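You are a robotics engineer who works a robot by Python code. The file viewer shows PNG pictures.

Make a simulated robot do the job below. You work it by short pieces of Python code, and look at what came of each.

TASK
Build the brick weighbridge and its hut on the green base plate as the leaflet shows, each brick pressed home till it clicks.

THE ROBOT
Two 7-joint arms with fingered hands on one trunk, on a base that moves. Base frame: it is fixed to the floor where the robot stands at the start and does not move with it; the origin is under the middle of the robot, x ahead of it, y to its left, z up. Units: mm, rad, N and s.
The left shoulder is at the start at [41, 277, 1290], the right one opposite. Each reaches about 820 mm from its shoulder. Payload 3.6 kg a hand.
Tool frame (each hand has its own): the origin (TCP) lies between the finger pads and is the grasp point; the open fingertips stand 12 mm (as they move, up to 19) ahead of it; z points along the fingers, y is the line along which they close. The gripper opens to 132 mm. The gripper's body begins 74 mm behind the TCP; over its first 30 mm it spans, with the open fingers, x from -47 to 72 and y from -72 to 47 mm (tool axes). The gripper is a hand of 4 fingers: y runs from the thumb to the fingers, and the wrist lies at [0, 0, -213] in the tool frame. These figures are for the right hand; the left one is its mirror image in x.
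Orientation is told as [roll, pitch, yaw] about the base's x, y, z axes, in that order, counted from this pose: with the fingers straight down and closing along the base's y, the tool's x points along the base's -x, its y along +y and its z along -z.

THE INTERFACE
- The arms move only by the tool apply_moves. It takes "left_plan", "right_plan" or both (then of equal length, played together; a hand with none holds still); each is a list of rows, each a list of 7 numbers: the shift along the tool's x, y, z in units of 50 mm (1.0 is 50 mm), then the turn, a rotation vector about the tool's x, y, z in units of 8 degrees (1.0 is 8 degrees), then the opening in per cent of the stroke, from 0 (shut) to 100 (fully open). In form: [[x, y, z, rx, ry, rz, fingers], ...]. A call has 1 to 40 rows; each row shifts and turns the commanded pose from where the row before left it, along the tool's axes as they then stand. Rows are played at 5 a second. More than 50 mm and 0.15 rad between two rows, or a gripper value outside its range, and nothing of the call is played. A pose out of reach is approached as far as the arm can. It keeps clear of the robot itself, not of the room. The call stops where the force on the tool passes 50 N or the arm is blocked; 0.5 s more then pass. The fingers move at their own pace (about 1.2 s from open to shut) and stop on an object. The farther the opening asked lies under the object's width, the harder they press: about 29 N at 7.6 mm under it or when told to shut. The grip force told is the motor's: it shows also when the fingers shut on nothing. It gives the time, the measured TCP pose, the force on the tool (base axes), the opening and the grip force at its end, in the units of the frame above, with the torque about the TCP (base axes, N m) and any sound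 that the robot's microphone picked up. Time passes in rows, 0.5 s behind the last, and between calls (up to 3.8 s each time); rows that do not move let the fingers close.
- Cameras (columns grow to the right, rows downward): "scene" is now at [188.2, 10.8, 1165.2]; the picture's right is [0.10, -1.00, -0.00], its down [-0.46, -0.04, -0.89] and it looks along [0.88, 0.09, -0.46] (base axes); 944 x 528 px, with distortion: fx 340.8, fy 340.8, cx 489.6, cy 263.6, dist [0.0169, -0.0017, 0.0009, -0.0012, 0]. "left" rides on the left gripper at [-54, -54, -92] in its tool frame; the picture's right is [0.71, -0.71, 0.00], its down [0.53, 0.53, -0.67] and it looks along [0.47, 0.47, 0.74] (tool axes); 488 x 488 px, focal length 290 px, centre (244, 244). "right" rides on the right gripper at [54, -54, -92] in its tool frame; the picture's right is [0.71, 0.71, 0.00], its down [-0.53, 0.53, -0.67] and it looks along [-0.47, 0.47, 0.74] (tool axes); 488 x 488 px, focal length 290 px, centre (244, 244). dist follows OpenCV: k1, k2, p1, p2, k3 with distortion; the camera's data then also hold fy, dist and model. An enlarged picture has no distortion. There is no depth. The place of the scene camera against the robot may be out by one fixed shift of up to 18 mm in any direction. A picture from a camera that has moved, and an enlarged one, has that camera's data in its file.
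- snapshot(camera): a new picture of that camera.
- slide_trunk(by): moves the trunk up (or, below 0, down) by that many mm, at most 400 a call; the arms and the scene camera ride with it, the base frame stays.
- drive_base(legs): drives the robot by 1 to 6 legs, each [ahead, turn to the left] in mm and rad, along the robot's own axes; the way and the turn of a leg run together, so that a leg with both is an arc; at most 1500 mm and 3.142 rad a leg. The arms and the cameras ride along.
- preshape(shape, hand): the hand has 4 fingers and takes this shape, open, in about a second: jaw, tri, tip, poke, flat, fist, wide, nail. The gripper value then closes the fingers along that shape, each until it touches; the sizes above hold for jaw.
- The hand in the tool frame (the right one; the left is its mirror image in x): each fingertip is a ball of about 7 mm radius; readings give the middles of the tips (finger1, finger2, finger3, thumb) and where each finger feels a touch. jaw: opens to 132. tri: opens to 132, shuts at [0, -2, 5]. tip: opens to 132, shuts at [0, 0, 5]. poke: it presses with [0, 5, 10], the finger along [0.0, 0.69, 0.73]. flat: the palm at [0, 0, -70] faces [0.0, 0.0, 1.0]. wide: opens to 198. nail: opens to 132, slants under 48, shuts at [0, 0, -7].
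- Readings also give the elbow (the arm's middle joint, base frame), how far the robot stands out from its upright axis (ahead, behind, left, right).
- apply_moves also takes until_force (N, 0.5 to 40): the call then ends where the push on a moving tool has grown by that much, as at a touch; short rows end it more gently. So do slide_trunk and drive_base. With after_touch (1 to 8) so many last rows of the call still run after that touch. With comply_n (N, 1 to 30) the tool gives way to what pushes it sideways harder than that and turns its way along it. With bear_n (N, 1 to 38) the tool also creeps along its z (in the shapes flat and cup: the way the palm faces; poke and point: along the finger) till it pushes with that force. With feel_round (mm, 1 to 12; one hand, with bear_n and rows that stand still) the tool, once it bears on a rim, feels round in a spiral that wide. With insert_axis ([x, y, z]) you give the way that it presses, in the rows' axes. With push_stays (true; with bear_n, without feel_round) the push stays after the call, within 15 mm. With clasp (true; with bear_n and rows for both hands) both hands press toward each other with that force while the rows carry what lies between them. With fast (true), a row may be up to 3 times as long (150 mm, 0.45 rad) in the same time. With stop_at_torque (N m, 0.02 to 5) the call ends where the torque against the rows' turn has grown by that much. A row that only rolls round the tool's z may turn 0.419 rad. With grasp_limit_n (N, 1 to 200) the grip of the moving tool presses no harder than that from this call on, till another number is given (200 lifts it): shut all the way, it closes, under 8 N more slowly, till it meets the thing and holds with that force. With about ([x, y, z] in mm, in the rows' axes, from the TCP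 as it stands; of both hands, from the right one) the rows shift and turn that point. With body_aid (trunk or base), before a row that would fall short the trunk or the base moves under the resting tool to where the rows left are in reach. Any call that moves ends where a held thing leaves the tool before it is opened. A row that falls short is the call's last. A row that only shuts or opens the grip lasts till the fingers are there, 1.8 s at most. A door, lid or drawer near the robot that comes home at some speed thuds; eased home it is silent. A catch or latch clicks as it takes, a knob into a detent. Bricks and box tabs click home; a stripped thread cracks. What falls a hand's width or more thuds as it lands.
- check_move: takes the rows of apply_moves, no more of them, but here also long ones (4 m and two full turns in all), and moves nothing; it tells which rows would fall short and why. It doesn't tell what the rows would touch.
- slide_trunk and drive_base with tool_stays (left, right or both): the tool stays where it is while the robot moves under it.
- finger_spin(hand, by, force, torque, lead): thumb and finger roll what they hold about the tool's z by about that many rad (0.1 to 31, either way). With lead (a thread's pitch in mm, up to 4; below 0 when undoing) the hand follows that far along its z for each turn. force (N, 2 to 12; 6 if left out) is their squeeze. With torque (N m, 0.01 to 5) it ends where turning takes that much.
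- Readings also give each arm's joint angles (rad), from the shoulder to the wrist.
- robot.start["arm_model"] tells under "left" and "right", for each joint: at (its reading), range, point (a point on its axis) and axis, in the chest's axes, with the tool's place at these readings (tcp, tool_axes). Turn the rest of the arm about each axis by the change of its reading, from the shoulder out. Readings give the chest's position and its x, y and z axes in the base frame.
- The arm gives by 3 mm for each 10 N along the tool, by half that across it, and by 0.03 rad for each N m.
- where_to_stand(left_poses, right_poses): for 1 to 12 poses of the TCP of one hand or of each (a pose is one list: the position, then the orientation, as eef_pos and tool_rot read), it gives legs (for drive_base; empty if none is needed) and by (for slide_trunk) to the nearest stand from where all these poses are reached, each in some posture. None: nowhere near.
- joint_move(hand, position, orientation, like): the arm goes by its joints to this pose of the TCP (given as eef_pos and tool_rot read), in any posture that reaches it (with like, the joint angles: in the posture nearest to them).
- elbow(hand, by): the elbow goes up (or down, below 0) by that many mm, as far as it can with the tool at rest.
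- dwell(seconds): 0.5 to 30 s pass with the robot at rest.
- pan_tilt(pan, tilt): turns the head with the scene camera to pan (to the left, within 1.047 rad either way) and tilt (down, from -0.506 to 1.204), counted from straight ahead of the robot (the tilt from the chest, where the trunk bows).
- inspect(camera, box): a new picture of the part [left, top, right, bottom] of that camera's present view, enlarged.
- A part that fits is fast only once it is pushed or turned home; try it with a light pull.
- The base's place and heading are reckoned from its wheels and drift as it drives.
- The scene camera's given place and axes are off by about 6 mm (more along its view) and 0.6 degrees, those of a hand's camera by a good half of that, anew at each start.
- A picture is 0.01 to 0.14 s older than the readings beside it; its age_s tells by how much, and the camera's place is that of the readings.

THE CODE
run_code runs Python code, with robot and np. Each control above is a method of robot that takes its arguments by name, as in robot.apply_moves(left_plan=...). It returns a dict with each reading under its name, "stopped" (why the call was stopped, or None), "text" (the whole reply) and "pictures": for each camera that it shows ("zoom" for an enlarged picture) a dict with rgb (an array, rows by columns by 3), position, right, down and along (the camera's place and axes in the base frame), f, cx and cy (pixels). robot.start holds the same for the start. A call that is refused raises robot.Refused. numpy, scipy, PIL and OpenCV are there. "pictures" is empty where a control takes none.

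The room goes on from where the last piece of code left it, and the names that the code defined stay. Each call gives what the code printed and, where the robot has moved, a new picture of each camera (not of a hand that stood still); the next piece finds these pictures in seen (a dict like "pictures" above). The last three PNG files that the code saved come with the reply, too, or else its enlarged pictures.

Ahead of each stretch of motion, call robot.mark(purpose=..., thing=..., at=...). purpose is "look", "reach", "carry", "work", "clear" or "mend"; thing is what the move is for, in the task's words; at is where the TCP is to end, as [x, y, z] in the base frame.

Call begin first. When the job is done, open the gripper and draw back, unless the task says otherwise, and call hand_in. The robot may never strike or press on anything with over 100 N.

Request:
begin()

```text
The code runs in /workdir/runs/start0.
time: 0.0
left_eef_pos: [514.9, 168.2, 1110.4]
left_tool_rot: [-0.001, 0.002, -0.001]
left_ft_force: [0.6, 0.2, -0.6]
left_wrist_torque: [-0.02, 0.01, 0.03]
left_opening: 131.8
left_grip_force: 0.1
left_shape: jaw
left_fingertips: [[-73.0, -0.3, 5.2], [-0.4, 72.9, 3.9], [73.8, -0.4, 4.3], [-0.3, -73.2, 5.2]]
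left_joint angles: [1.475, 0.759, -1.199, 1.456, -1.532, 1.634, -0.581]
left_elbow: [330.2, 391.4, 1304.7]
right_eef_pos: [323.6, -139.6, 1124.5]
right_tool_rot: [-0.002, 0.0, -0.003]
right_ft_force: [-0.4, 0.3, 0.4]
right_wrist_torque: [-0.03, -0.02, 0.01]
right_opening: 131.9
right_grip_force: 0.1
right_shape: jaw
right_fingertips: [[71.6, -0.1, 4.9], [0.3, 71.9, 5.5], [-71.8, -0.1, 5.3], [-0.4, -72.3, 4.9]]
right_joint angles: [2.354, 0.833, -2.152, 2.222, -0.998, 0.822, 2.902]
right_elbow: [249.2, -352.7, 1522.5]
trunk travel left (down, up): [-548.0, 127.0]
robot x, y, heading: [-1.7, 0.8, -0.005]
stands out: [596.0, 258.0, 457.0, 419.0]
chest position: [1.9, 0.1, 1270.7]
chest axes: [[1.0, -0.0001, -0.0052], [0.0001, 1.0, 0.0], [0.0052, 0.0, 1.0]]
head pan, tilt: [0.096, 0.48]
at 0 s; pictures: scene, right, left
```

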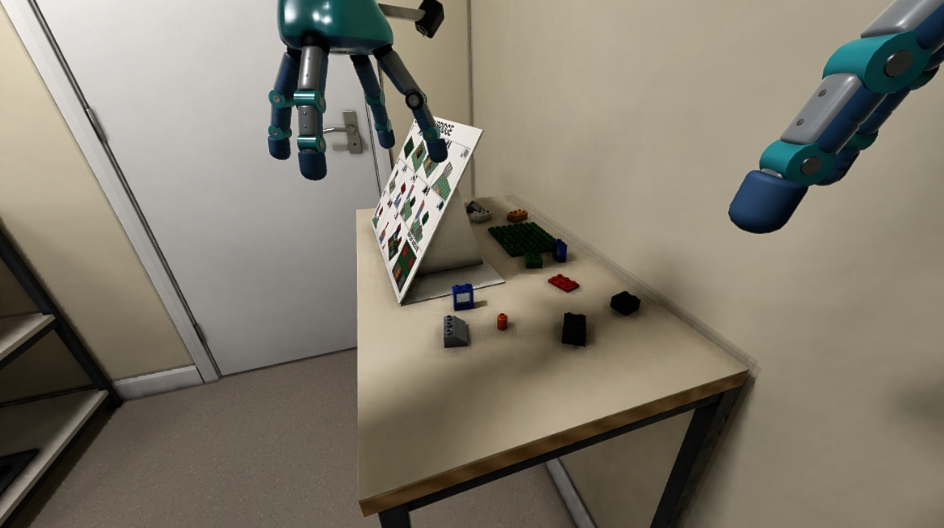

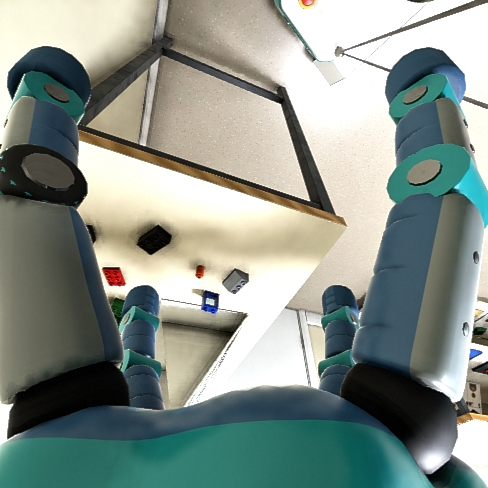

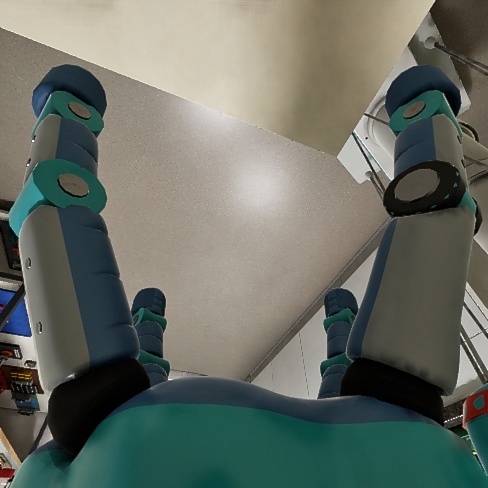

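```python
import json
s=robot.start
for k,v in s.items():
    if k=='pictures':
        for c,p in v.items(): print(c,{kk:(vv if kk!='rgb' else vv.shape) for kk,vv in p.items()})
    elif k!='text': print(k,v)
r=robot.inspect(camera='scene',box=[350,110,510,310])
r=robot.inspect(camera='scene',box=[430,180,660,360])
print(r['text'])
```

```text
stopped None
time 0.0
left_eef_pos [514.9, 168.2, 1110.4]
left_tool_rot [-0.001, 0.002, -0.001]
left_ft_force [0.6, 0.2, -0.6]
left_wrist_torque [-0.02, 0.01, 0.03]
left_opening 131.8
left_grip_force 0.1
left_shape jaw
left_fingertips [[-73.0, -0.3, 5.2], [-0.4, 72.9, 3.9], [73.8, -0.4, 4.3], [-0.3, -73.2, 5.2]]
left_joint angles [1.475, 0.759, -1.199, 1.456, -1.532, 1.634, -0.581]
left_elbow [330.2, 391.4, 1304.7]
right_eef_pos [323.6, -139.6, 1124.5]
right_tool_rot [-0.002, 0.0, -0.003]
right_ft_force [-0.4, 0.3, 0.4]
right_wrist_torque [-0.03, -0.02, 0.01]
right_opening 131.9
right_grip_force 0.1
right_shape jaw
right_fingertips [[71.6, -0.1, 4.9], [0.3, 71.9, 5.5], [-71.8, -0.1, 5.3], [-0.4, -72.3, 4.9]]
right_joint angles [2.354, 0.833, -2.152, 2.222, -0.998, 0.822, 2.902]
right_elbow [249.2, -352.7, 1522.5]
trunk travel left (down, up) [-548.0, 127.0]
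robot x, y, heading [-1.7, 0.8, -0.005]
stands out [596.0, 258.0, 457.0, 419.0]
chest position [1.9, 0.1, 1270.7]
chest axes [[1.0, -0.0001, -0.0052], [0.0001, 1.0, 0.0], [0.0052, 0.0, 1.0]]
head pan, tilt [0.096, 0.48]
scene {'position': array([ 188.2,   10.8, 1165.2]), 'right': array([ 9.630e-02, -9.954e-01, -1.000e-04]), 'down': array([-0.461 , -0.0445, -0.8863]), 'along': array([ 0.8821,  0.0854, -0.4632]), 'f': 340.8, 'cx': 489.6, 'cy': 263.6, 'fy': 340.8, 'dist': array([ 0.0169, -0.0017,  0.0009, -0.0012,  0.    ]), 'model': 'radial', 'age_s': 0.051, 'rgb': (528, 944, 3)}
right {'position': array([ 271.3, -192.5, 1217.5]), 'right': array([-0.7059,  0.7083,  0.0014]), 'down': array([0.5286, 0.5255, 0.6667]), 'along': array([ 0.4715,  0.4713, -0.7454]), 'f': 289.7, 'cx': 244.0, 'cy': 244.0, 'age_s': 0.045, 'rgb': (488, 488, 3)}
left {'position': array([ 567.8,  113.9, 1202.4]), 'right': array([-0.7085, -0.7057,  0.0018]), 'down': array([-0.5234,  0.5273,  0.6693]), 'along': array([-0.4733,  0.4732, -0.743 ]), 'f': 289.7, 'cx': 244.0, 'cy': 244.0, 'age_s': 0.023, 'rgb': (488, 488, 3)}
arm_model {'left': {'at': [1.47428, 0.75957, -1.19956, 1.4556, -1.53292, 1.63363, -0.58137], 'range': [[-1.15192, 2.96706], [-0.40143, 2.56563], [-2.56563, 2.56563], [0.03491, 2.51327], [-2.86234, 2.86234], [-2.00713, 2.00713], [-3.00197, 3.00197]], 'point': [[18.8, 214.6, 1.5], [38.8, 277.2, 18.9], [122.3, 319.3, 23.5], [330.1, 391.4, 36.0], [404.8, 330.4, 43.3], [511.7, 166.8, 56.2], [512.0, 166.8, 1.2]], 'axis': [[0.0003, -0.9553, -0.2955], [0.0955, -0.2942, 0.951], [-0.892, -0.4493, -0.0494], [0.0712, -0.0319, -0.997], [-0.5459, 0.8353, -0.0657], [0.8369, 0.5474, 0.0043], [-0.0052, 0.0001, 1.0]], 'slides': [False, False, False, False, False, False, False], 'tcp': [512.8, 166.8, -156.7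], 'tool_axes': [[-1.0, 0.0021, -0.0052], [0.0022, 1.0, -0.0001], [0.0052, -0.0001, -1.0]]}, 'right': {'at': [2.35462, 0.83305, -2.15251, 2.22233, -0.99763, 0.8217, 2.90178], 'range': [[-1.15192, 2.96706], [-0.40143, 2.56563], [-2.56563, 2.56563], [0.03491, 2.51327], [-2.86234, 2.86234], [-2.00713, 2.00713], [-3.00197, 3.00197]], 'point': [[18.8, -214.6, 1.5], [33.0, -272.5, 34.3], [90.1, -301.1, 102.8], [243.2, -348.6, 253.9], [286.0, -278.5, 202.9], [320.9, -139.2, 69.7], [321.2, -139.2, 14.7]], 'axis': [[-0.0003, -0.9553, 0.2955], [0.7066, -0.2093, -0.676], [0.6093, -0.3059, 0.7316], [-0.3927, 0.6852, 0.6135], [0.1783, 0.7111, -0.6801], [-0.971, 0.2392, -0.0045], [0.0047, 0.0001, -1.0]], 'slides': [False, False, False, False, False, False, False], 'tcp': [321.9, -139.2, -143.2], 'tool_axes': [[-1.0, 0.0018, -0.0047], [0.0018, 1.0, 0.0001], [0.0047, 0.0001, -1.0]]}}
2.91 times; it has an f, cx and cy of its own
at 0 s; pictures: 002_zoom.png, 003_zoom.png
```

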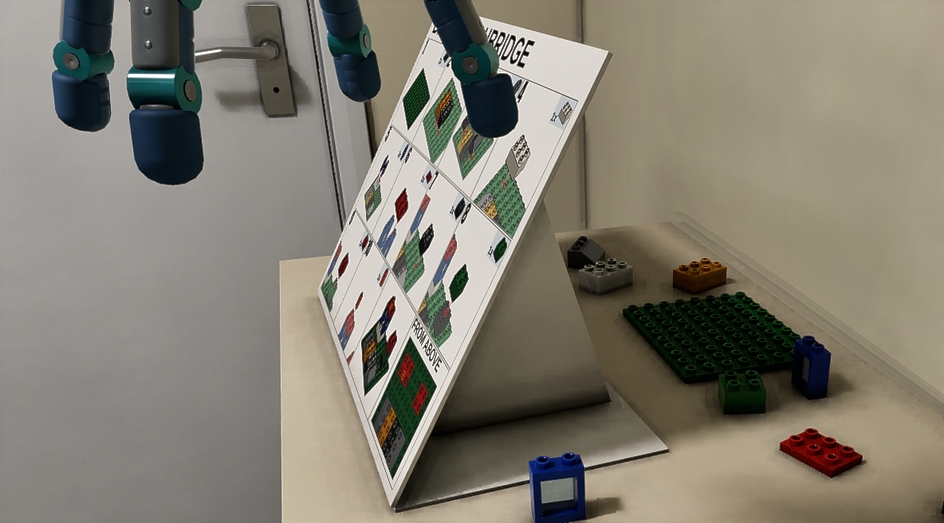

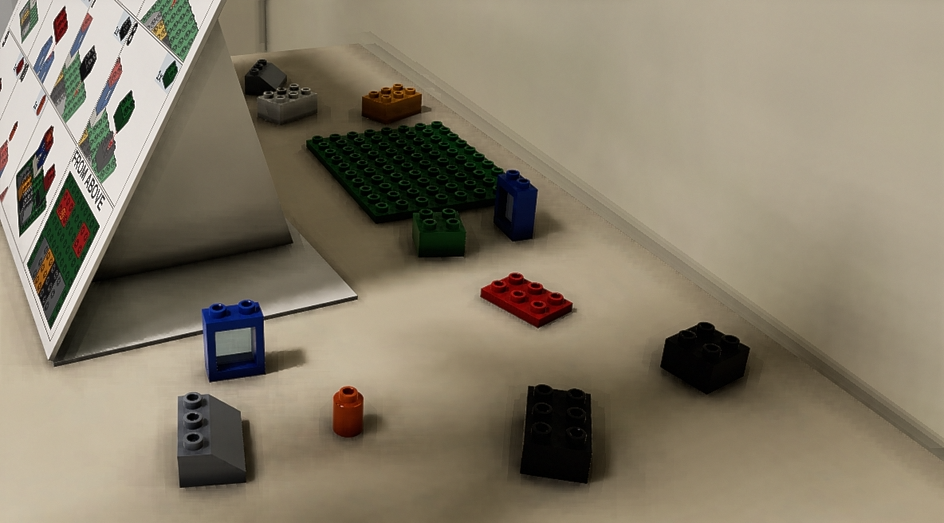

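```python
import cv2
from PIL import Image
from scipy.spatial.transform import Rotation as Rot
from scipy.optimize import least_squares
np.set_printoptions(precision=3,suppress=True,linewidth=160)
def camK(p):
    return np.array([[p['f'],0,p['cx']],[0,p.get('fy',p['f']),p['cy']],[0,0,1.]])
def camR(p):
    M=np.array([p['right'],p['down'],p['along']],float)
    U,S,Vt=np.linalg.svd(M); return U@Vt
def ray(p,u,v):
    if 'dist' in p and p['dist'] is not None:
        x,y=cv2.undistortPoints(np.array([[[u,v]]],float),camK(p),np.array(p['dist'],float))[0,0]
    else:
        x,y=(u-p['cx'])/p['f'],(v-p['cy'])/p.get('fy',p['f'])
    d=camR(p).T@np.array([x,y,1.]); return np.array(p['position'],float),d/np.linalg.norm(d)
def onz(p,u,v,z):
    o,d=ray(p,u,v); return o+d*(z-o[2])/d[2]
def proj(p,X):
    X=np.atleast_2d(np.array(X,float)); c=(X-np.array(p['position']))@camR(p).T
    if 'dist' in p and p['dist'] is not None:
        return cv2.projectPoints(c,np.zeros(3),np.zeros(3),camK(p),np.array(p['dist'],float))[0][:,0]
    return np.stack([p['f']*c[:,0]/c[:,2]+p['cx'],p.get('fy',p['f'])*c[:,1]/c[:,2]+p['cy']],1)
def tri(obs):
    A=np.zeros((3,3));b=np.zeros(3)
    for p,u,v in obs:
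        o,d=ray(p,u,v);M=np.eye(3)-np.outer(d,d);A+=M;b+=M@o
    X=np.linalg.solve(A,b)
    return X,[np.linalg.norm(np.cross(X-ray(p,u,v)[0],ray(p,u,v)[1])) for p,u,v in obs]
P0=robot.start['pictures']
S,Rr=P0['scene'],P0['right']
for n,a,b in [('corner',(362,503),(346,220)),('orange',(502,321),(200,271)),('blue',(463,296),(210,301)),('red',(563,283),(114,275)),('black',(574,327),(153,239))]:
    print(n,tri([(S,*a),(Rr,*b)]))
```

```text
corner (array([361.223, 149.299, 812.818]), [np.float64(0.8098452605703859), np.float64(0.809845260570459)])
orange (array([614.557,  33.065, 842.956]), [np.float64(0.7250257886694997), np.float64(0.7250257886695095)])
blue (array([665.488, 101.872, 850.232]), [np.float64(0.48054504905408324), np.float64(0.48054504905391593)])
red (array([749.846, -73.61 , 835.776]), [np.float64(0.3685003781854376), np.float64(0.36850037818525627)])
black (array([606.454, -75.149, 845.75 ]), [np.float64(0.5416087442441047), np.float64(0.5416087442443697)])
at 0 s; pictures: none, as the robot has not moved
```

```python
for z in (828,):
  for n,uv in [('nearleft',(360,502)),('nearright',(748,371)),('farleft',(357,209)),('farright',(505,195)),('leaf near bottom',(401,305)),('leaf far bottom',(372,226)),('stand back',(505,283)),('plate L',(488,232)),('plate near',(511,257)),('plate far',(535,224)),('orange2x3',(517,219)),('grey',(480,219)),('green',(534,266)),('blue2',(560,260)),('black22',(625,308)),('slope',(456,338))]:
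    print(n,onz(S,*uv,z))
print('door',onz(S,220,378,0),onz(S,355,349,0),'shelf',onz(S,120,400,0),'wall',onz(S,548,465,0),onz(S,590,525,0))
Image.fromarray(S['rgb']).resize((1888,1056),Image.LANCZOS).save('a.png')
```

```text
nearleft [353.64  145.007 828.   ]
nearright [ 557.956 -297.938  828.   ]
farleft [1151.536  512.346  828.   ]
farright [1347.711   69.217  828.   ]
leaf near bottom [661.826 210.638 828.   ]
leaf far bottom [1018.27   409.923  828.   ]
stand back [752.971  35.671 828.   ]
plate L [1006.394   94.162  828.   ]
plate near [866.455  28.752 828.   ]
plate far [1076.236  -28.581  828.   ]
orange2x3 [1111.131   21.646  828.   ]
grey [1100.932  126.604  828.   ]
green [828.565 -21.248 828.   ]
blue2 [862.094 -78.183 828.   ]
black22 [ 689.942 -172.984  828.   ]
slope [584.956  99.999 828.   ]
door [1197.265 1315.625    0.   ] [1430.925  803.373    0.   ] shelf [1052.348 1627.588    0.   ] wall [ 932.602 -120.262    0.   ] [ 763.914 -234.699    0.   ]
at 0 s; pictures: a.png
```

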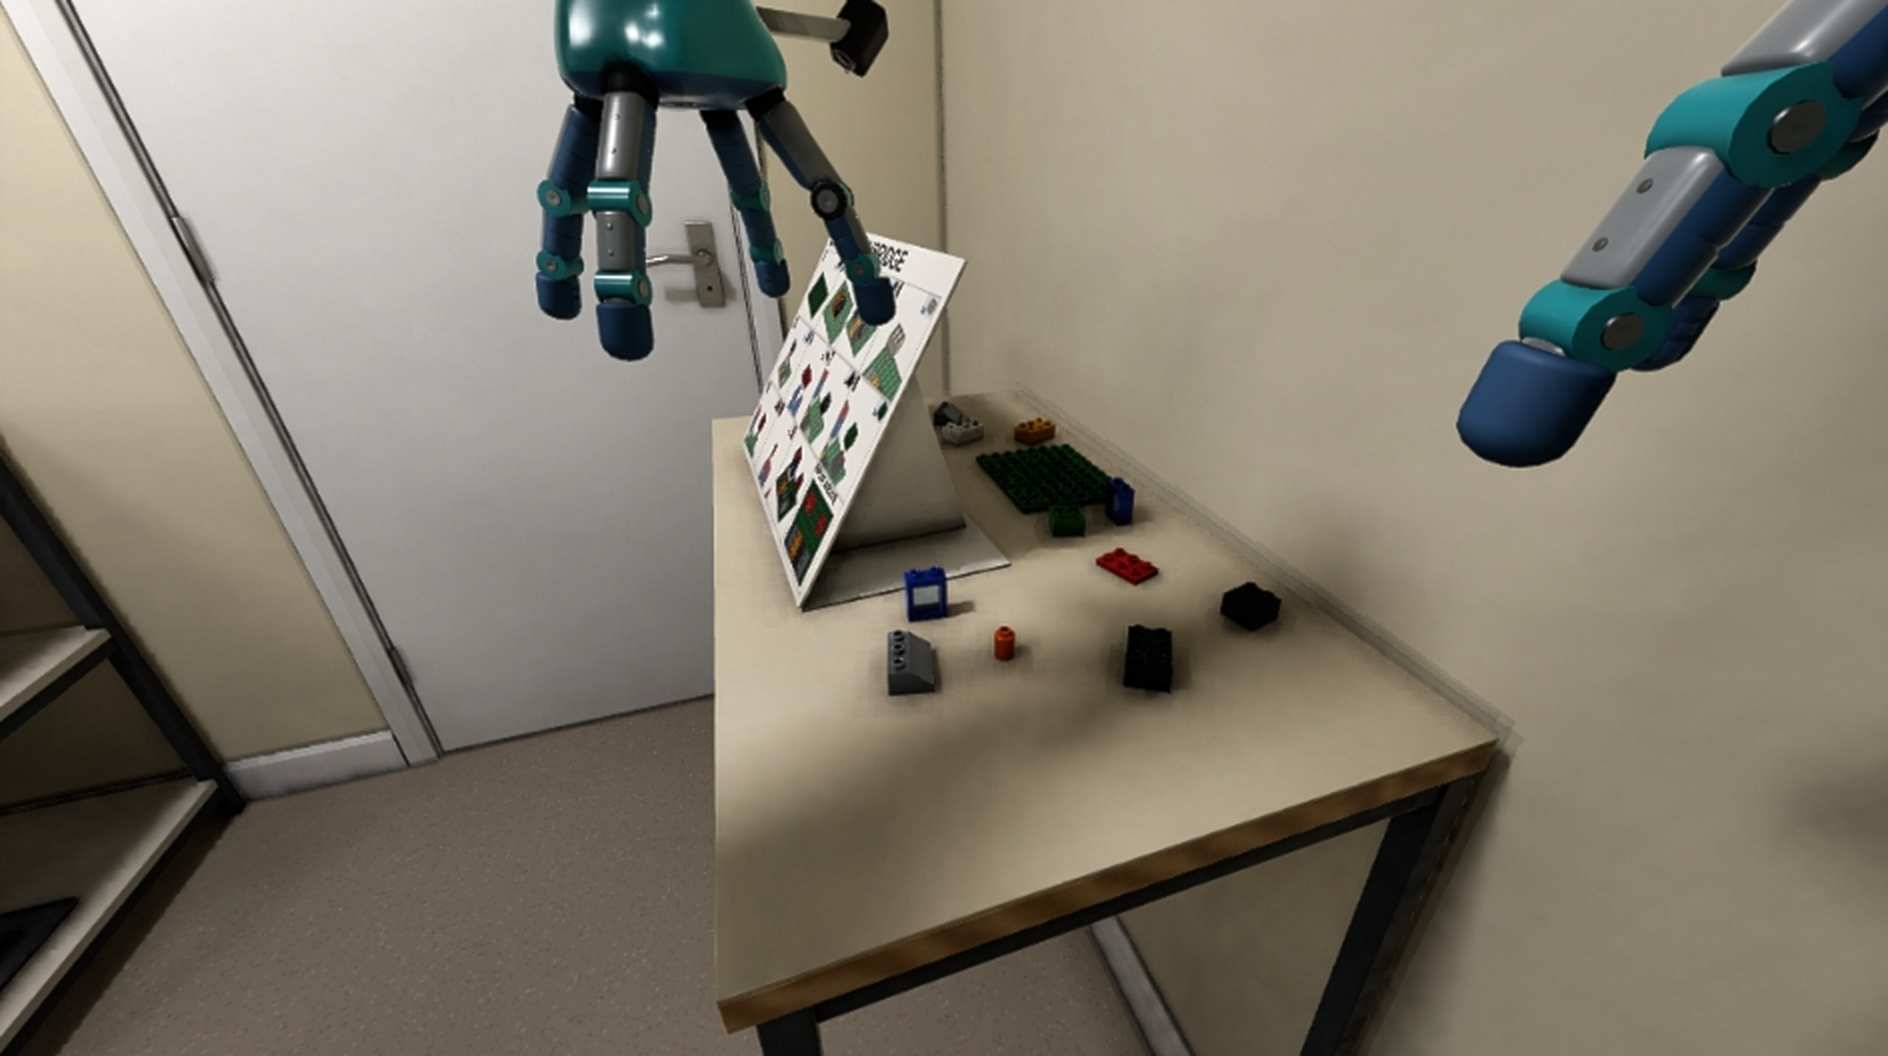

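```python
O=np.array([354,145.]);ang=np.arctan2(367,798);U=np.array([np.cos(ang),np.sin(ang)]);V=np.array([-U[1],U[0]])
def tb(X): X=np.array(X,float);return np.array([(X[:2]-O)@U,(X[:2]-O)@V]+([X[2]] if len(X)>2 else []))
def bs(u,v,z=None):
    X=O+u*U+v*V; return X if z is None else np.array([X[0],X[1],z])
o,d=ray(S,482,129)
for t in range(550,800,25): print(tb(o+t*d))
Z0=[]
for box in ([455,190,595,275],[430,265,590,355],[520,265,660,355]):
    Z0.append(robot.inspect(camera='scene',box=box)['pictures']['zoom'])
```

```text
[ 313.477 -221.546 1107.042]
[ 337.122 -229.223 1104.398]
[ 360.767 -236.9   1101.755]
[ 384.412 -244.577 1099.111]
[ 408.056 -252.255 1096.468]
[ 431.701 -259.932 1093.824]
[ 455.346 -267.609 1091.18 ]
[ 478.99  -275.286 1088.537]
[ 502.635 -282.963 1085.893]
[ 526.28 -290.64 1083.25]
at 0 s; pictures: 004_zoom.png, 005_zoom.png, 006_zoom.png
```

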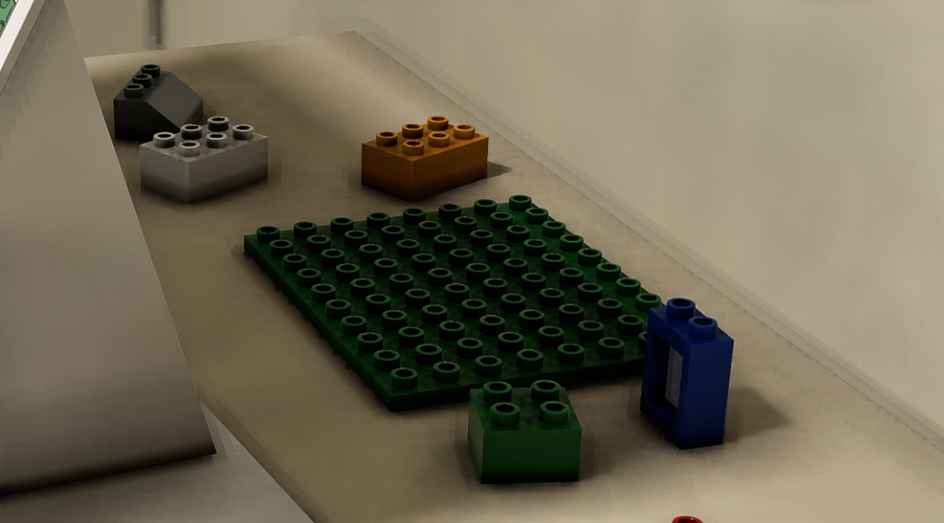

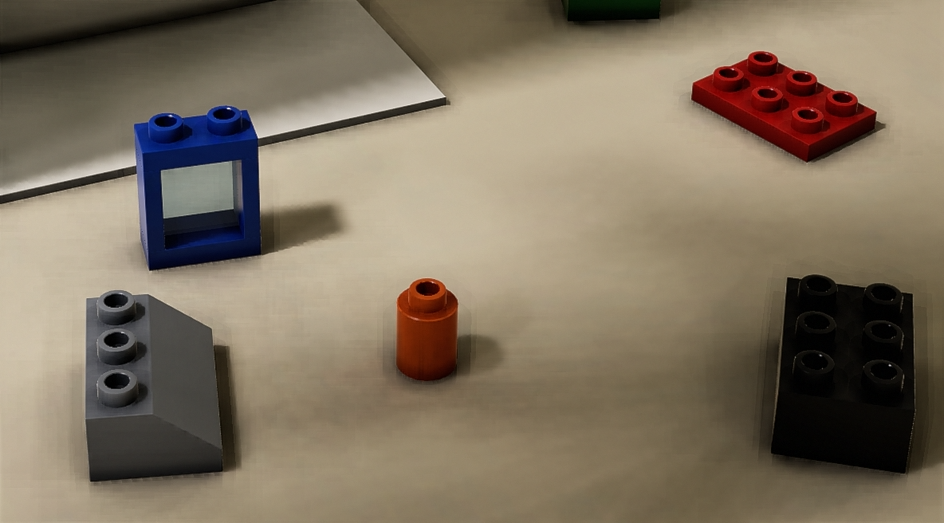

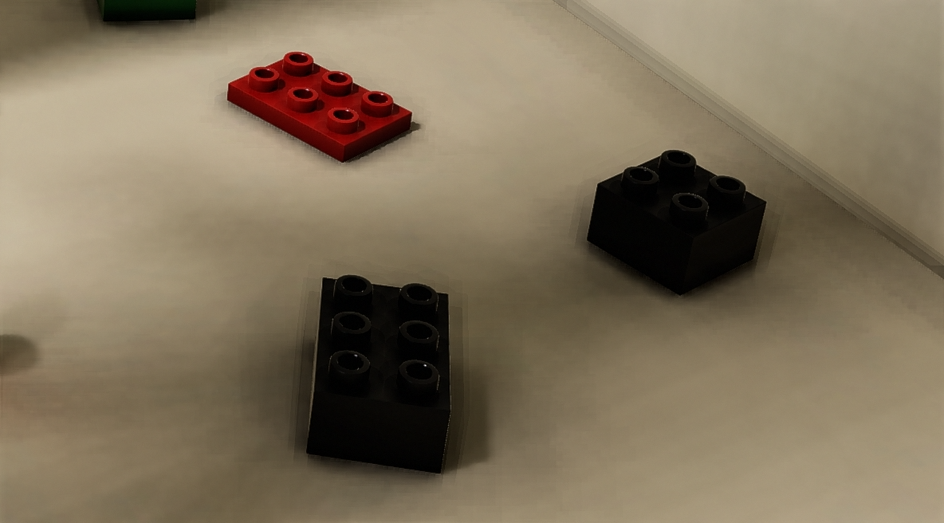

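```python
def zooms(cam,boxes): return [robot.inspect(camera=cam,box=list(b))['pictures']['zoom'] for b in boxes]
def warp(pics,org,ex,ey,W,H,s):
    # plane picture: org + i/s*ex + j/s*ey
    jj,ii=np.mgrid[0:int(H*s),0:int(W*s)]
    X=np.array(org)+ii.reshape(-1,1)/s*np.array(ex)+jj.reshape(-1,1)/s*np.array(ey)
    out=np.zeros((ii.shape[0],ii.shape[1],3),np.uint8)
    for p in pics:
        uv=proj(p,X).reshape(ii.shape[0],ii.shape[1],2).astype(np.float32)
        h,w=p['rgb'].shape[:2]
        m=(uv[...,0]>1)&(uv[...,0]<w-2)&(uv[...,1]>1)&(uv[...,1]<h-2)
        im=cv2.remap(np.ascontiguousarray(p['rgb']),uv[...,0],uv[...,1],cv2.INTER_CUBIC)
        out[m]=im[m]
    return out
ZL=zooms('scene',[(350,y,500,y+85) for y in (105,165,225)])
A=onz(S,401,303,831);B=onz(S,372,224,831);ex=(A-B)/np.linalg.norm(A-B)
o,d=ray(S,481,129);t=((A-o)@ex)/(d@ex);C=o+t*d
print(tb(A),tb(B),tb(C),np.linalg.norm(C-A))
ey=(A-C)/np.linalg.norm(A-C)
im=warp(ZL,B+C-A,ex,ey,np.linalg.norm(A-B),np.linalg.norm(A-C),3.5)
Image.fromarray(im).save('a.png')
```

```text
[308.708 -69.509 831.   ] [721.515 -37.609 831.   ] [ 320.51  -222.235 1106.31 ] 315.0552407914337
at 0 s; pictures: a.png
```

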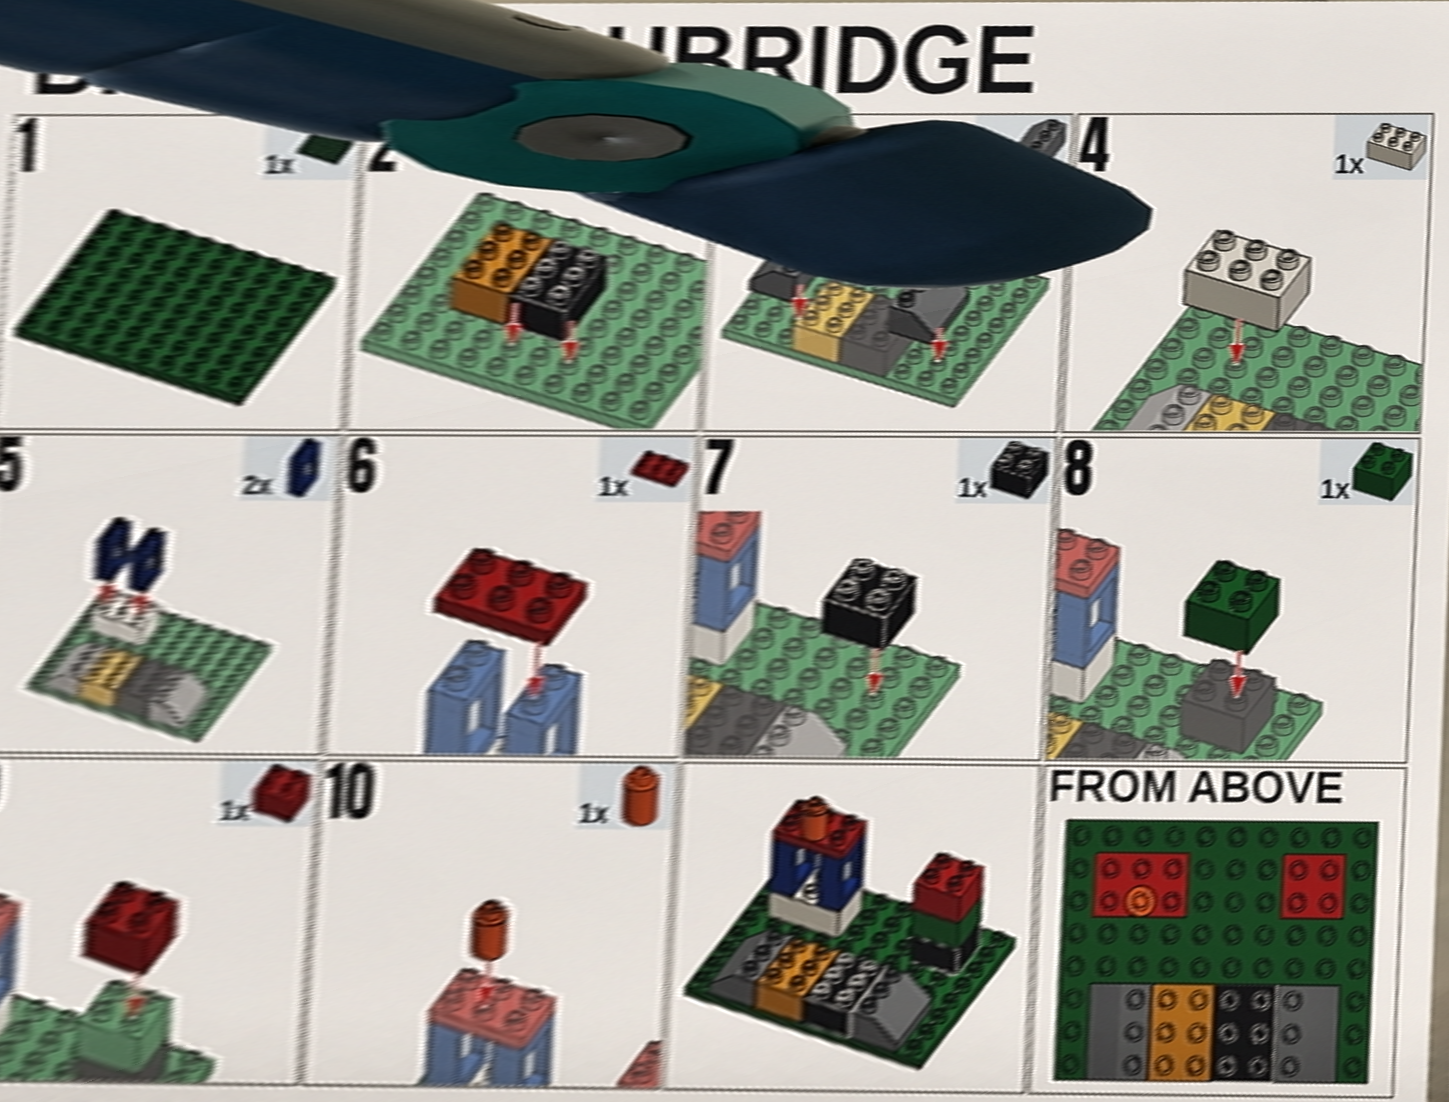

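```python
def pose(u,v,z,yaw): return list(bs(u,v,z))+[0,0,yaw]
for hand in ('left','right'):
  for yaw in (ang,ang-np.pi):
    ps=[pose(u,v,z,yaw) for u in (450,550) for v in (-343,-415) for z in (845,960)]
    r=robot.where_to_stand(**{hand+'_poses':ps})
    print(hand,round(yaw,2),r['text'] if r else r)
L=P0['left']
for z in (0,100,200,300,400): print(z,onz(Rr,338,55,z),onz(Rr,330,85,z),onz(L,340,155,z),onz(L,372,190,z))
a=robot.inspect(camera='right',box=[240,0,400,160]);a=robot.inspect(camera='left',box=[288,0,488,240])
print([m for m in dir(robot) if not m.startswith('_')])
```

```text
left 0.43 legs: [[0.0, 0.709], [691.5, 0.0], [0.0, -2.279]]
by: -100.0
left -2.71 legs: [[0.0, 0.709], [691.5, 0.0], [0.0, -2.279]]
by: -100.0
right 0.43 legs: [[0.0, 0.508], [772.2, 0.0], [0.0, -0.508]]
by: 0.0
right -2.71 legs: [[0.0, 0.508], [772.2, 0.0], [0.0, -0.508]]
by: 0.0
0 [165.611 177.254   0.   ] [240.406 238.425   0.   ] [-126.333  212.063    0.   ] [-387.498  201.483    0.   ]
100 [174.292 146.884 100.   ] [242.944 203.031 100.   ] [-68.604 203.899 100.   ] [-308.049  194.199  100.   ]
200 [182.973 116.514 200.   ] [245.481 167.637 200.   ] [-10.875 195.735 200.   ] [-228.6    186.915  200.   ]
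300 [191.653  86.144 300.   ] [248.019 132.242 300.   ] [ 46.854 187.571 300.   ] [-149.15   179.631  300.   ]
400 [200.334  55.774 400.   ] [250.556  96.848 400.   ] [104.583 179.407 400.   ] [-69.701 172.347 400.   ]
['Refused', 'start']
at 0 s; pictures: scene, 014_zoom.png, 015_zoom.png
```

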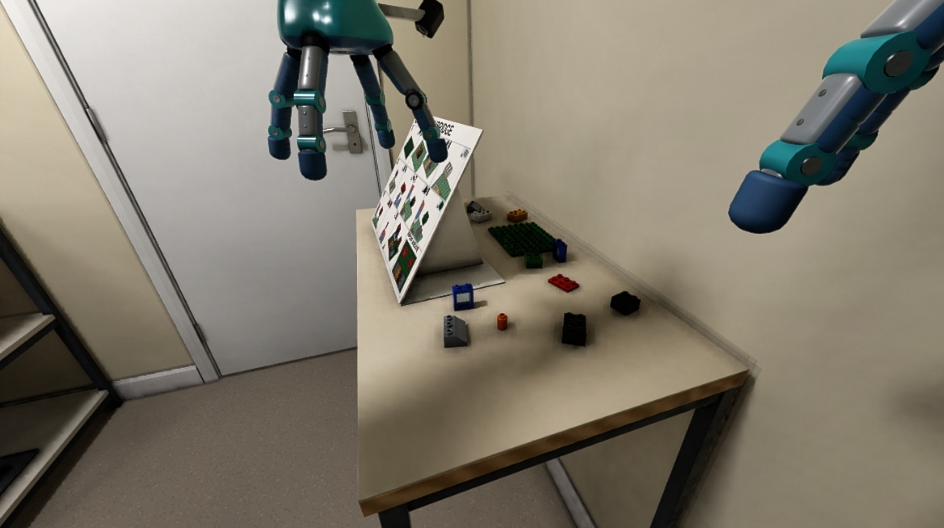

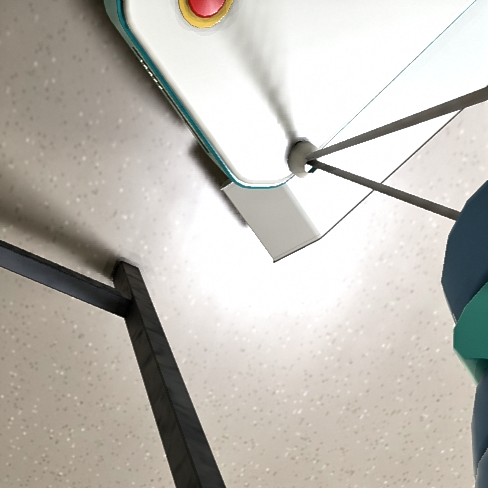

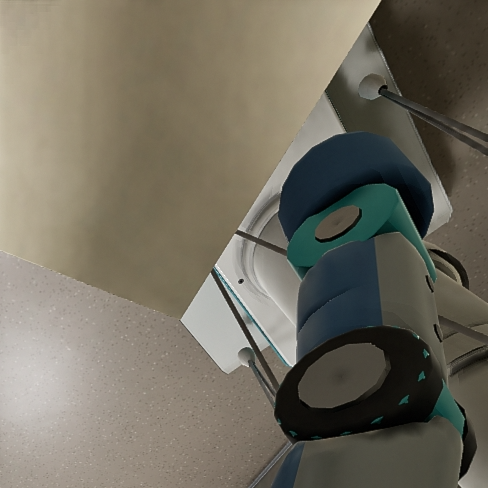

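```python
AM=robot.start['arm_model']
def fk(q,hand='right'):
    m=AM[hand];R=np.eye(3);t=np.zeros(3);pts=[];axs=[]
    for i in range(7):
        p=np.array(m['point'][i]);a=np.array(m['axis'][i]);a=a/np.linalg.norm(a)
        pts.append(R@p+t);axs.append(R@a)
        Ri=Rot.from_rotvec(a*(q[i]-m['at'][i])).as_matrix()
        t=R@(p-Ri@p)+t;R=R@Ri
    return R@np.array(m['tcp'])+t,R@np.array(m['tool_axes']).T,np.array(pts),np.array(axs)
R0=np.diag([-1.,1,-1])
def rotm(rpy): return Rot.from_euler('xyz',rpy).as_matrix()@R0
def rpy_of(R): return Rot.from_matrix(R@R0.T).as_euler('xyz')
q0=np.array(robot.start['right_joint angles'])
t,R,pts,axs=fk(q0);print(t+np.array(robot.start['chest position']),pts)
print(fk(np.zeros(7)))
# part poses from stud tops in the enlarged pictures
zt=828
def studs(p,uvs,h): return np.array([tb(onz(p,u,v,zt+h)) for u,v in uvs])
def rep(n,X,i,j):
    d=X[j]-X[i];print(n,'centre',X.mean(0),'dir',round(np.degrees(np.arctan2(d[1],d[0])),1),'len',round(np.linalg.norm(d),1))
pl=studs(Z0[0],[(268,230),(519,198),(404,373),(611,342)],10);print(pl);rep('plate',pl,2,0);rep('plate',pl,1,0)
rep('orange',studs(Z0[0],[(387,135),(412,128),(438,119),(413,144),(438,135),(464,128)],23),0,2)
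rep('white',studs(Z0[0],[(164,135),(191,128),(218,120),(190,145),(216,136),(243,128)],23),0,2)
rep('slopeF',studs(Z0[0],[(134,86),(142,77),(151,67)],23),0,2)
rep('green',studs(Z0[0],[(505,409),(553,407),(497,386),(545,385)],23),0,2)
rep('win2',studs(Z0[0],[(703,322),(680,303)],42),0,1)
rep('win1',studs(Z0[1],[(224,113),(166,120)],42),0,1)
rep('slopeN',studs(Z0[1],[(117,380),(116,339),(116,299)],23),0,2)
print('round',studs(Z0[1],[(427,287)],23))
rep('redplate',studs(Z0[2],[(342,115),(302,93),(263,73),(377,98),(337,77),(298,58)],10),0,2)
rep('black23',studs(Z0[2],[(349,361),(351,322),(353,285),(419,370),(418,331),(418,293)],23),0,2)
rep('black22',studs(Z0[2],[(689,202),(640,175),(727,185),(677,158)],23),0,1)
```

```text
[ 323.873 -139.029 1127.444] [[  18.8   -214.6      1.5  ]
 [  33.009 -272.503   34.292]
 [  90.146 -301.109  102.758]
 [ 243.324 -348.616  253.777]
 [ 286.111 -278.495  202.796]
 [ 320.979 -139.14    69.644]
 [ 321.277 -139.137   14.644]]
(array([  19.431, -282.567, -811.447]), array([[ 0.   ,  1.   ,  0.001],
       [ 1.   , -0.   , -0.   ],
       [-0.   ,  0.001, -1.   ]]), array([[  18.8  , -214.6  ,    1.5  ],
       [  18.816, -282.643,    1.494],
       [  18.872, -282.594,  -92.157],
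       [  48.21 , -282.653, -310.484],
       [  19.098, -282.597, -402.676],
       [  19.263, -282.643, -598.545],
       [  19.307, -282.604, -653.545]]), array([[-0.   , -0.955,  0.296],
       [-1.   ,  0.   , -0.001],
       [ 0.001, -0.   , -1.   ],
       [-0.   , -1.   ,  0.   ],
       [ 0.001, -0.   , -1.   ],
       [-0.   , -1.   ,  0.   ],
       [ 0.001, -0.   , -1.   ]]))
[[ 574.99  -330.525  838.   ]
 [ 574.665 -447.294  838.   ]
 [ 426.    -330.179  838.   ]
 [ 425.5   -413.953  838.   ]]
plate centre [ 500.288 -380.488  838.   ] dir -0.1 len 149.0
plate centre [ 500.288 -380.488  838.   ] dir 89.8 len 116.8
orange centre [ 635.532 -428.383  851.   ] dir -67.0 len 33.7
white centre [ 668.221 -332.338  851.   ] dir -68.1 len 32.2
slopeF centre [ 757.37 -329.44  851.  ] dir -31.8 len 31.6
green centre [ 369.974 -350.829  851.   ] dir -16.4 len 17.8
win2 centre [ 376.641 -416.749  870.   ] dir -2.3 len 17.1
win1 centre [ 268.858 -169.982  870.   ] dir 84.1 len 16.8
slopeN centre [ 199.964 -129.766  851.   ] dir -12.7 len 33.8
round [[ 194.535 -212.94   851.   ]]
redplate centre [ 276.425 -369.594  838.   ] dir 18.5 len 33.9
black23 centre [ 142.829 -309.897  851.   ] dir -32.6 len 33.2
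black22 centre [ 174.829 -428.862  851.   ] dir 14.0 len 16.8
at 0 s; pictures: none, as the robot has not moved
```

```python
zt=840
cam_t=tb(S['position'])
k=(1165.2-zt-15)/(1165.2-828-15)
def sc(u,v): return tuple(cam_t[:2]+k*(np.array([u,v])-cam_t[:2]))
parts=dict(orange=(635.5,-428.4,-67),white=(668,-332,-68),slopeF=(761,-336,-32),green=(370,-351,-16),win2=(377,-417,-2),win1=(269,-170,84),slopeN=(198,-138,-13),round=(194.5,-213,90),redplate=(276,-370,108),black23=(143,-310,-33),black22=(175,-429,104),red=(790,-200,90))
parts={n:sc(u,v)+(a,) for n,(u,v,a) in parts.items()}
for n,v in parts.items(): print(n,np.round(v))
print('plate',sc(500,-389),'wall',sc(400,-497),'edge',sc(0,0),sc(878,0),'leaf',sc(309,-70),sc(721,-38),sc(320,-222))
RNG=np.array(AM['right']['range'])
def ik(tp,Rt,q,elb=None,it=60,hand='right'):
    q=np.array(q,float)
    for i in range(it):
        t,R,p,a=fk(q,hand)
        e=np.r_[tp-t,200*Rot.from_matrix(Rt@R.T).as_rotvec()]
        J=np.vstack([np.cross(a,t-p).T,200*a.T])
        Jp=J.T@np.linalg.inv(J@J.T+25*np.eye(6))
        dq=Jp@e
        if elb is not None:
            Je=np.zeros((3,7));Je[:,:3]=np.cross(a[:3],p[3]-p[:3]).T
            n=np.linalg.svd(J)[2][-1];g=Je@n
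            dq+=n*np.clip(g@(elb-p[3])/(g@g+2000),-.15,.15)*(i<it-8)
        s=np.abs(dq).max();q=np.clip(q+dq*min(1,.3/s if s>0 else 1),RNG[:,0],RNG[:,1])
        if elb is None and np.linalg.norm(e)<.05: break
    return q,np.linalg.norm(e)
LEAF=np.array([[290,-69,zt],[688,-38,zt],[301,-216,1108.]])
def leafd(X):
    A,B,C=LEAF;e1=B-A;e2=C-A
    s=np.clip((X-A)@e1/(e1@e1),0,1);t=np.clip((X-A)@e2/(e2@e2),0,1)
    return np.linalg.norm(X-(A+s[:,None]*e1+t[:,None]*e2),axis=1)
def evalpose(st,u,v,z,yawdeg,eoff):
    uc,vc,h,dz=st;Rh=Rot.from_euler('z',h,degrees=True).as_matrix();c=np.array([uc,vc,1270.7+dz])
    tp=Rh.T@(np.array([u,v,z])-c);Rt=Rh.T@rotm([0,0,np.radians(yawdeg)])
    # joint 7 found afterwards
    qs=np.array([1.3,.9,-1.3,1.4,-1.4,1.0,0.])
    RNG[6]=[-10,10]
    q,e=ik(tp,Rt,qs,elb=np.array(eoff),it=40)
    RNG[6]=[-3.0,3.0]
    q[6]=(q[6]+np.pi)%(2*np.pi)-np.pi
    p=fk(q)[2]@Rh.T+c
    seg=np.vstack([np.linspace(p[1],p[3],10),np.linspace(p[3],p[5],10)])
    return e,q,p[3],leafd(seg).min(),seg[:,1].min()+480
for st in [(330,240,-30,127),(330,240,-30,30),(380,240,-45,60),(300,250,-15,60)]:
    print(st)
    for n,(u,v,z) in dict(wb=(475,-335,858),hutL=(523,-408,935),hutlow=(523,-408,858),tow=(427,-408,858),slopeF=(725,-326,852),black23=(130,-300,852),black22=(160,-415,852),win1=(251,-166,870),slopeN=(183,-135,852),red=(755,-195,852)).items():
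        e,q,el,dl,dw=evalpose(st,u,v,z,180,[100,-600,200])
        print('  ',n,round(e,1),np.round(q,2),np.round(el),round(dl),round(dw))
```

```text
orange [ 604. -414.  -67.]
white [ 635. -322.  -68.]
slopeF [ 725. -325.  -32.]
green [ 349. -340.  -16.]
win2 [ 355. -403.   -2.]
win1 [ 251. -166.   84.]
slopeN [ 183. -135.  -13.]
round [ 180. -207.   90.]
redplate [ 258. -358.  108.]
black23 [ 130. -300.  -33.]
black22 [ 161. -415.  104.]
red [ 753. -195.   90.]
plate (np.float64(473.679467634248), np.float64(-376.47291519923584)) wall (np.float64(377.40386242009527), np.float64(-480.45056883052075)) edge (np.float64(-7.698558436515526), np.float64(-1.9608109161818135)) (np.float64(837.6012553437452), np.float64(-1.9608109161818135)) leaf (np.float64(289.79306167521634), np.float64(-69.3537345660887)) (np.float64(686.4485551575254), np.float64(-38.545540897559846)) (np.float64(300.38337824877306), np.float64(-215.69265449160082))
(330, 240, -30, 127)
   wb 0.0 [ 0.99  0.93 -1.92  1.21 -1.49  0.6  -1.59] [ 311. -303. 1307.] 123 145
   hutL 0.0 [ 1.11  0.94 -1.87  0.99 -1.2   0.81 -1.93] [ 331. -306. 1338.] 199 72
   hutlow 0.0 [ 0.96  0.65 -1.92  0.5  -0.93  0.8  -2.23] [ 364. -256. 1259.] 133 72
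   tow 0.0 [ 0.96  0.98 -1.99  1.01 -1.11  0.57 -2.05] [ 292. -308. 1307.] 167 72
   slopeF 96.8 [ 1.    0.2  -1.53  0.07 -1.32  1.02 -2.09] [ 450. -143. 1232.] 47 192
   black23 1.2 [ 0.49  1.47 -2.    1.67 -2.86  0.16 -0.61] [ 113. -311. 1354.] 193 169
   black22 0.0 [ 0.64  1.36 -2.06  1.23 -0.5   0.25 -2.9 ] [ 150. -319. 1338.] 226 65
   win1 0.0 [ 0.67  1.26 -2.02  2.08 -2.85  0.72 -0.42] [ 175. -318. 1317.] 58 162
   slopeN 44.7 [ 0.23  1.31 -1.72  2.08 -2.86  0.77 -0.49] [  97. -289. 1295.] 126 191
   red 70.2 [ 1.03  0.   -1.6   0.05 -1.38  1.   -1.87] [ 471.  -83. 1230.] 6 299
(330, 240, -30, 30)
   wb 0.0 [ 1.22  1.14 -2.    1.54 -1.54  0.69 -1.46] [ 289. -326. 1293.] 127 145
   hutL 0.0 [ 1.36  1.13 -1.97  1.27 -1.2   0.89 -1.83] [ 308. -322. 1322.] 200 72
   hutlow 0.0 [ 1.16  0.98 -1.89  1.06 -1.21  0.82 -1.9 ] [ 326. -311. 1260.] 161 72
   tow 0.0 [ 1.18  1.22 -2.04  1.37 -1.27  0.65 -1.85] [ 262. -331. 1296.] 173 72
   slopeF 41.5 [ 1.17  0.37 -1.62  0.34 -1.29  1.1  -1.94] [ 457. -190. 1192.] 53 171
   black23 173.8 [ 1.35  1.84 -2.57  2.03 -2.47  0.21 -1.12] [  88. -295. 1381.] 158 162
   black22 0.0 [ 1.12  1.6  -2.49  1.55 -0.64  0.25 -2.77] [ 142. -322. 1339.] 228 65
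   win1 0.0 [ 1.    1.48 -2.27  2.4  -2.8   0.78 -0.43] [ 166. -329. 1307.] 58 151
   slopeN 48.7 [ 0.46  1.56 -1.94  2.43 -2.86  0.84 -0.45] [  97. -308. 1281.] 126 172
   red 14.0 [ 1.21  0.16 -1.59  0.33 -1.43  1.12 -1.7 ] [ 489. -130. 1189.] 1 288
(380, 240, -45, 60)
   wb 0.0 [ 1.2   0.83 -1.93  1.27 -1.47  0.76 -1.69] [ 279. -282. 1278.] 114 145
   hutL 0.0 [ 1.29  0.76 -1.82  0.93 -1.24  1.   -2.02] [ 312. -276. 1295.] 175 72
   hutlow 0.0 [ 1.15  0.53 -1.9   0.53 -1.06  0.94 -2.23] [ 348. -240. 1229.] 109 72
   tow 0.0 [ 1.16  0.88 -1.96  1.04 -1.21  0.76 -2.08] [ 261. -285. 1273.] 147 72
   slopeF 86.6 [ 1.16  0.02 -1.53  0.04 -1.4   1.12 -2.13] [ 452. -120. 1200.] 27 195
   black23 0.0 [ 1.04  1.51 -2.31  1.76 -1.89  0.25 -1.69] [  71. -265. 1346.] 195 180
   black22 0.0 [ 1.    1.36 -2.13  1.29 -0.95  0.46 -2.61] [ 107. -279. 1315.] 225 65
   win1 0.0 [ 0.99  1.34 -2.12  2.22 -2.56  0.75 -0.79] [ 112. -280. 1310.] 58 200
   slopeN 0.9 [ 0.79  1.41 -2.14  2.24 -2.86  0.73 -0.68] [  70. -262. 1299.] 126 218
   red 54.5 [ 1.2  -0.14 -1.73  0.11 -1.29  1.1  -1.89] [ 472.  -75. 1200.] 3 298
(300, 250, -15, 60)
   wb 0.0 [ 1.1   1.34 -2.12  1.6  -1.55  0.47 -1.37] [ 341. -332. 1328.] 131 145
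   hutL 0.0 [ 1.29  1.38 -2.17  1.38 -1.09  0.67 -1.85] [ 348. -330. 1365.] 208 72
   hutlow 0.0 [ 1.05  1.22 -2.04  1.17 -1.04  0.61 -1.93] [ 367. -322. 1299.] 177 72
   tow 0.0 [ 1.04  1.4  -2.18  1.42 -1.09  0.42 -1.94] [ 316. -338. 1329.] 182 72
   slopeF 14.2 [ 1.08  0.64 -1.86  0.47 -0.99  0.94 -1.92] [ 487. -213. 1222.] 80 161
   black23 3.6 [-0.74  1.67 -0.82  1.88 -2.86  0.17 -0.66] [ 111. -312. 1354.] 193 168
   black22 0.0 [ 0.62  1.63 -2.31  1.49  0.69  0.24  2.32] [ 213. -340. 1339.] 218 65
   win1 47.4 [ 0.43  1.57 -1.91  2.36 -2.86  0.77 -0.21] [ 212. -339. 1312.] 59 141
   slopeN 113.2 [-0.    1.51 -1.68  2.38 -2.86  0.88 -0.16] [ 161. -326. 1284.] 127 154
   red 0.0 [ 1.14  0.51 -1.79  0.63 -1.26  0.95 -1.54] [ 515. -174. 1226.] 9 285
at 0 s; pictures: none, as the robot has not moved
```

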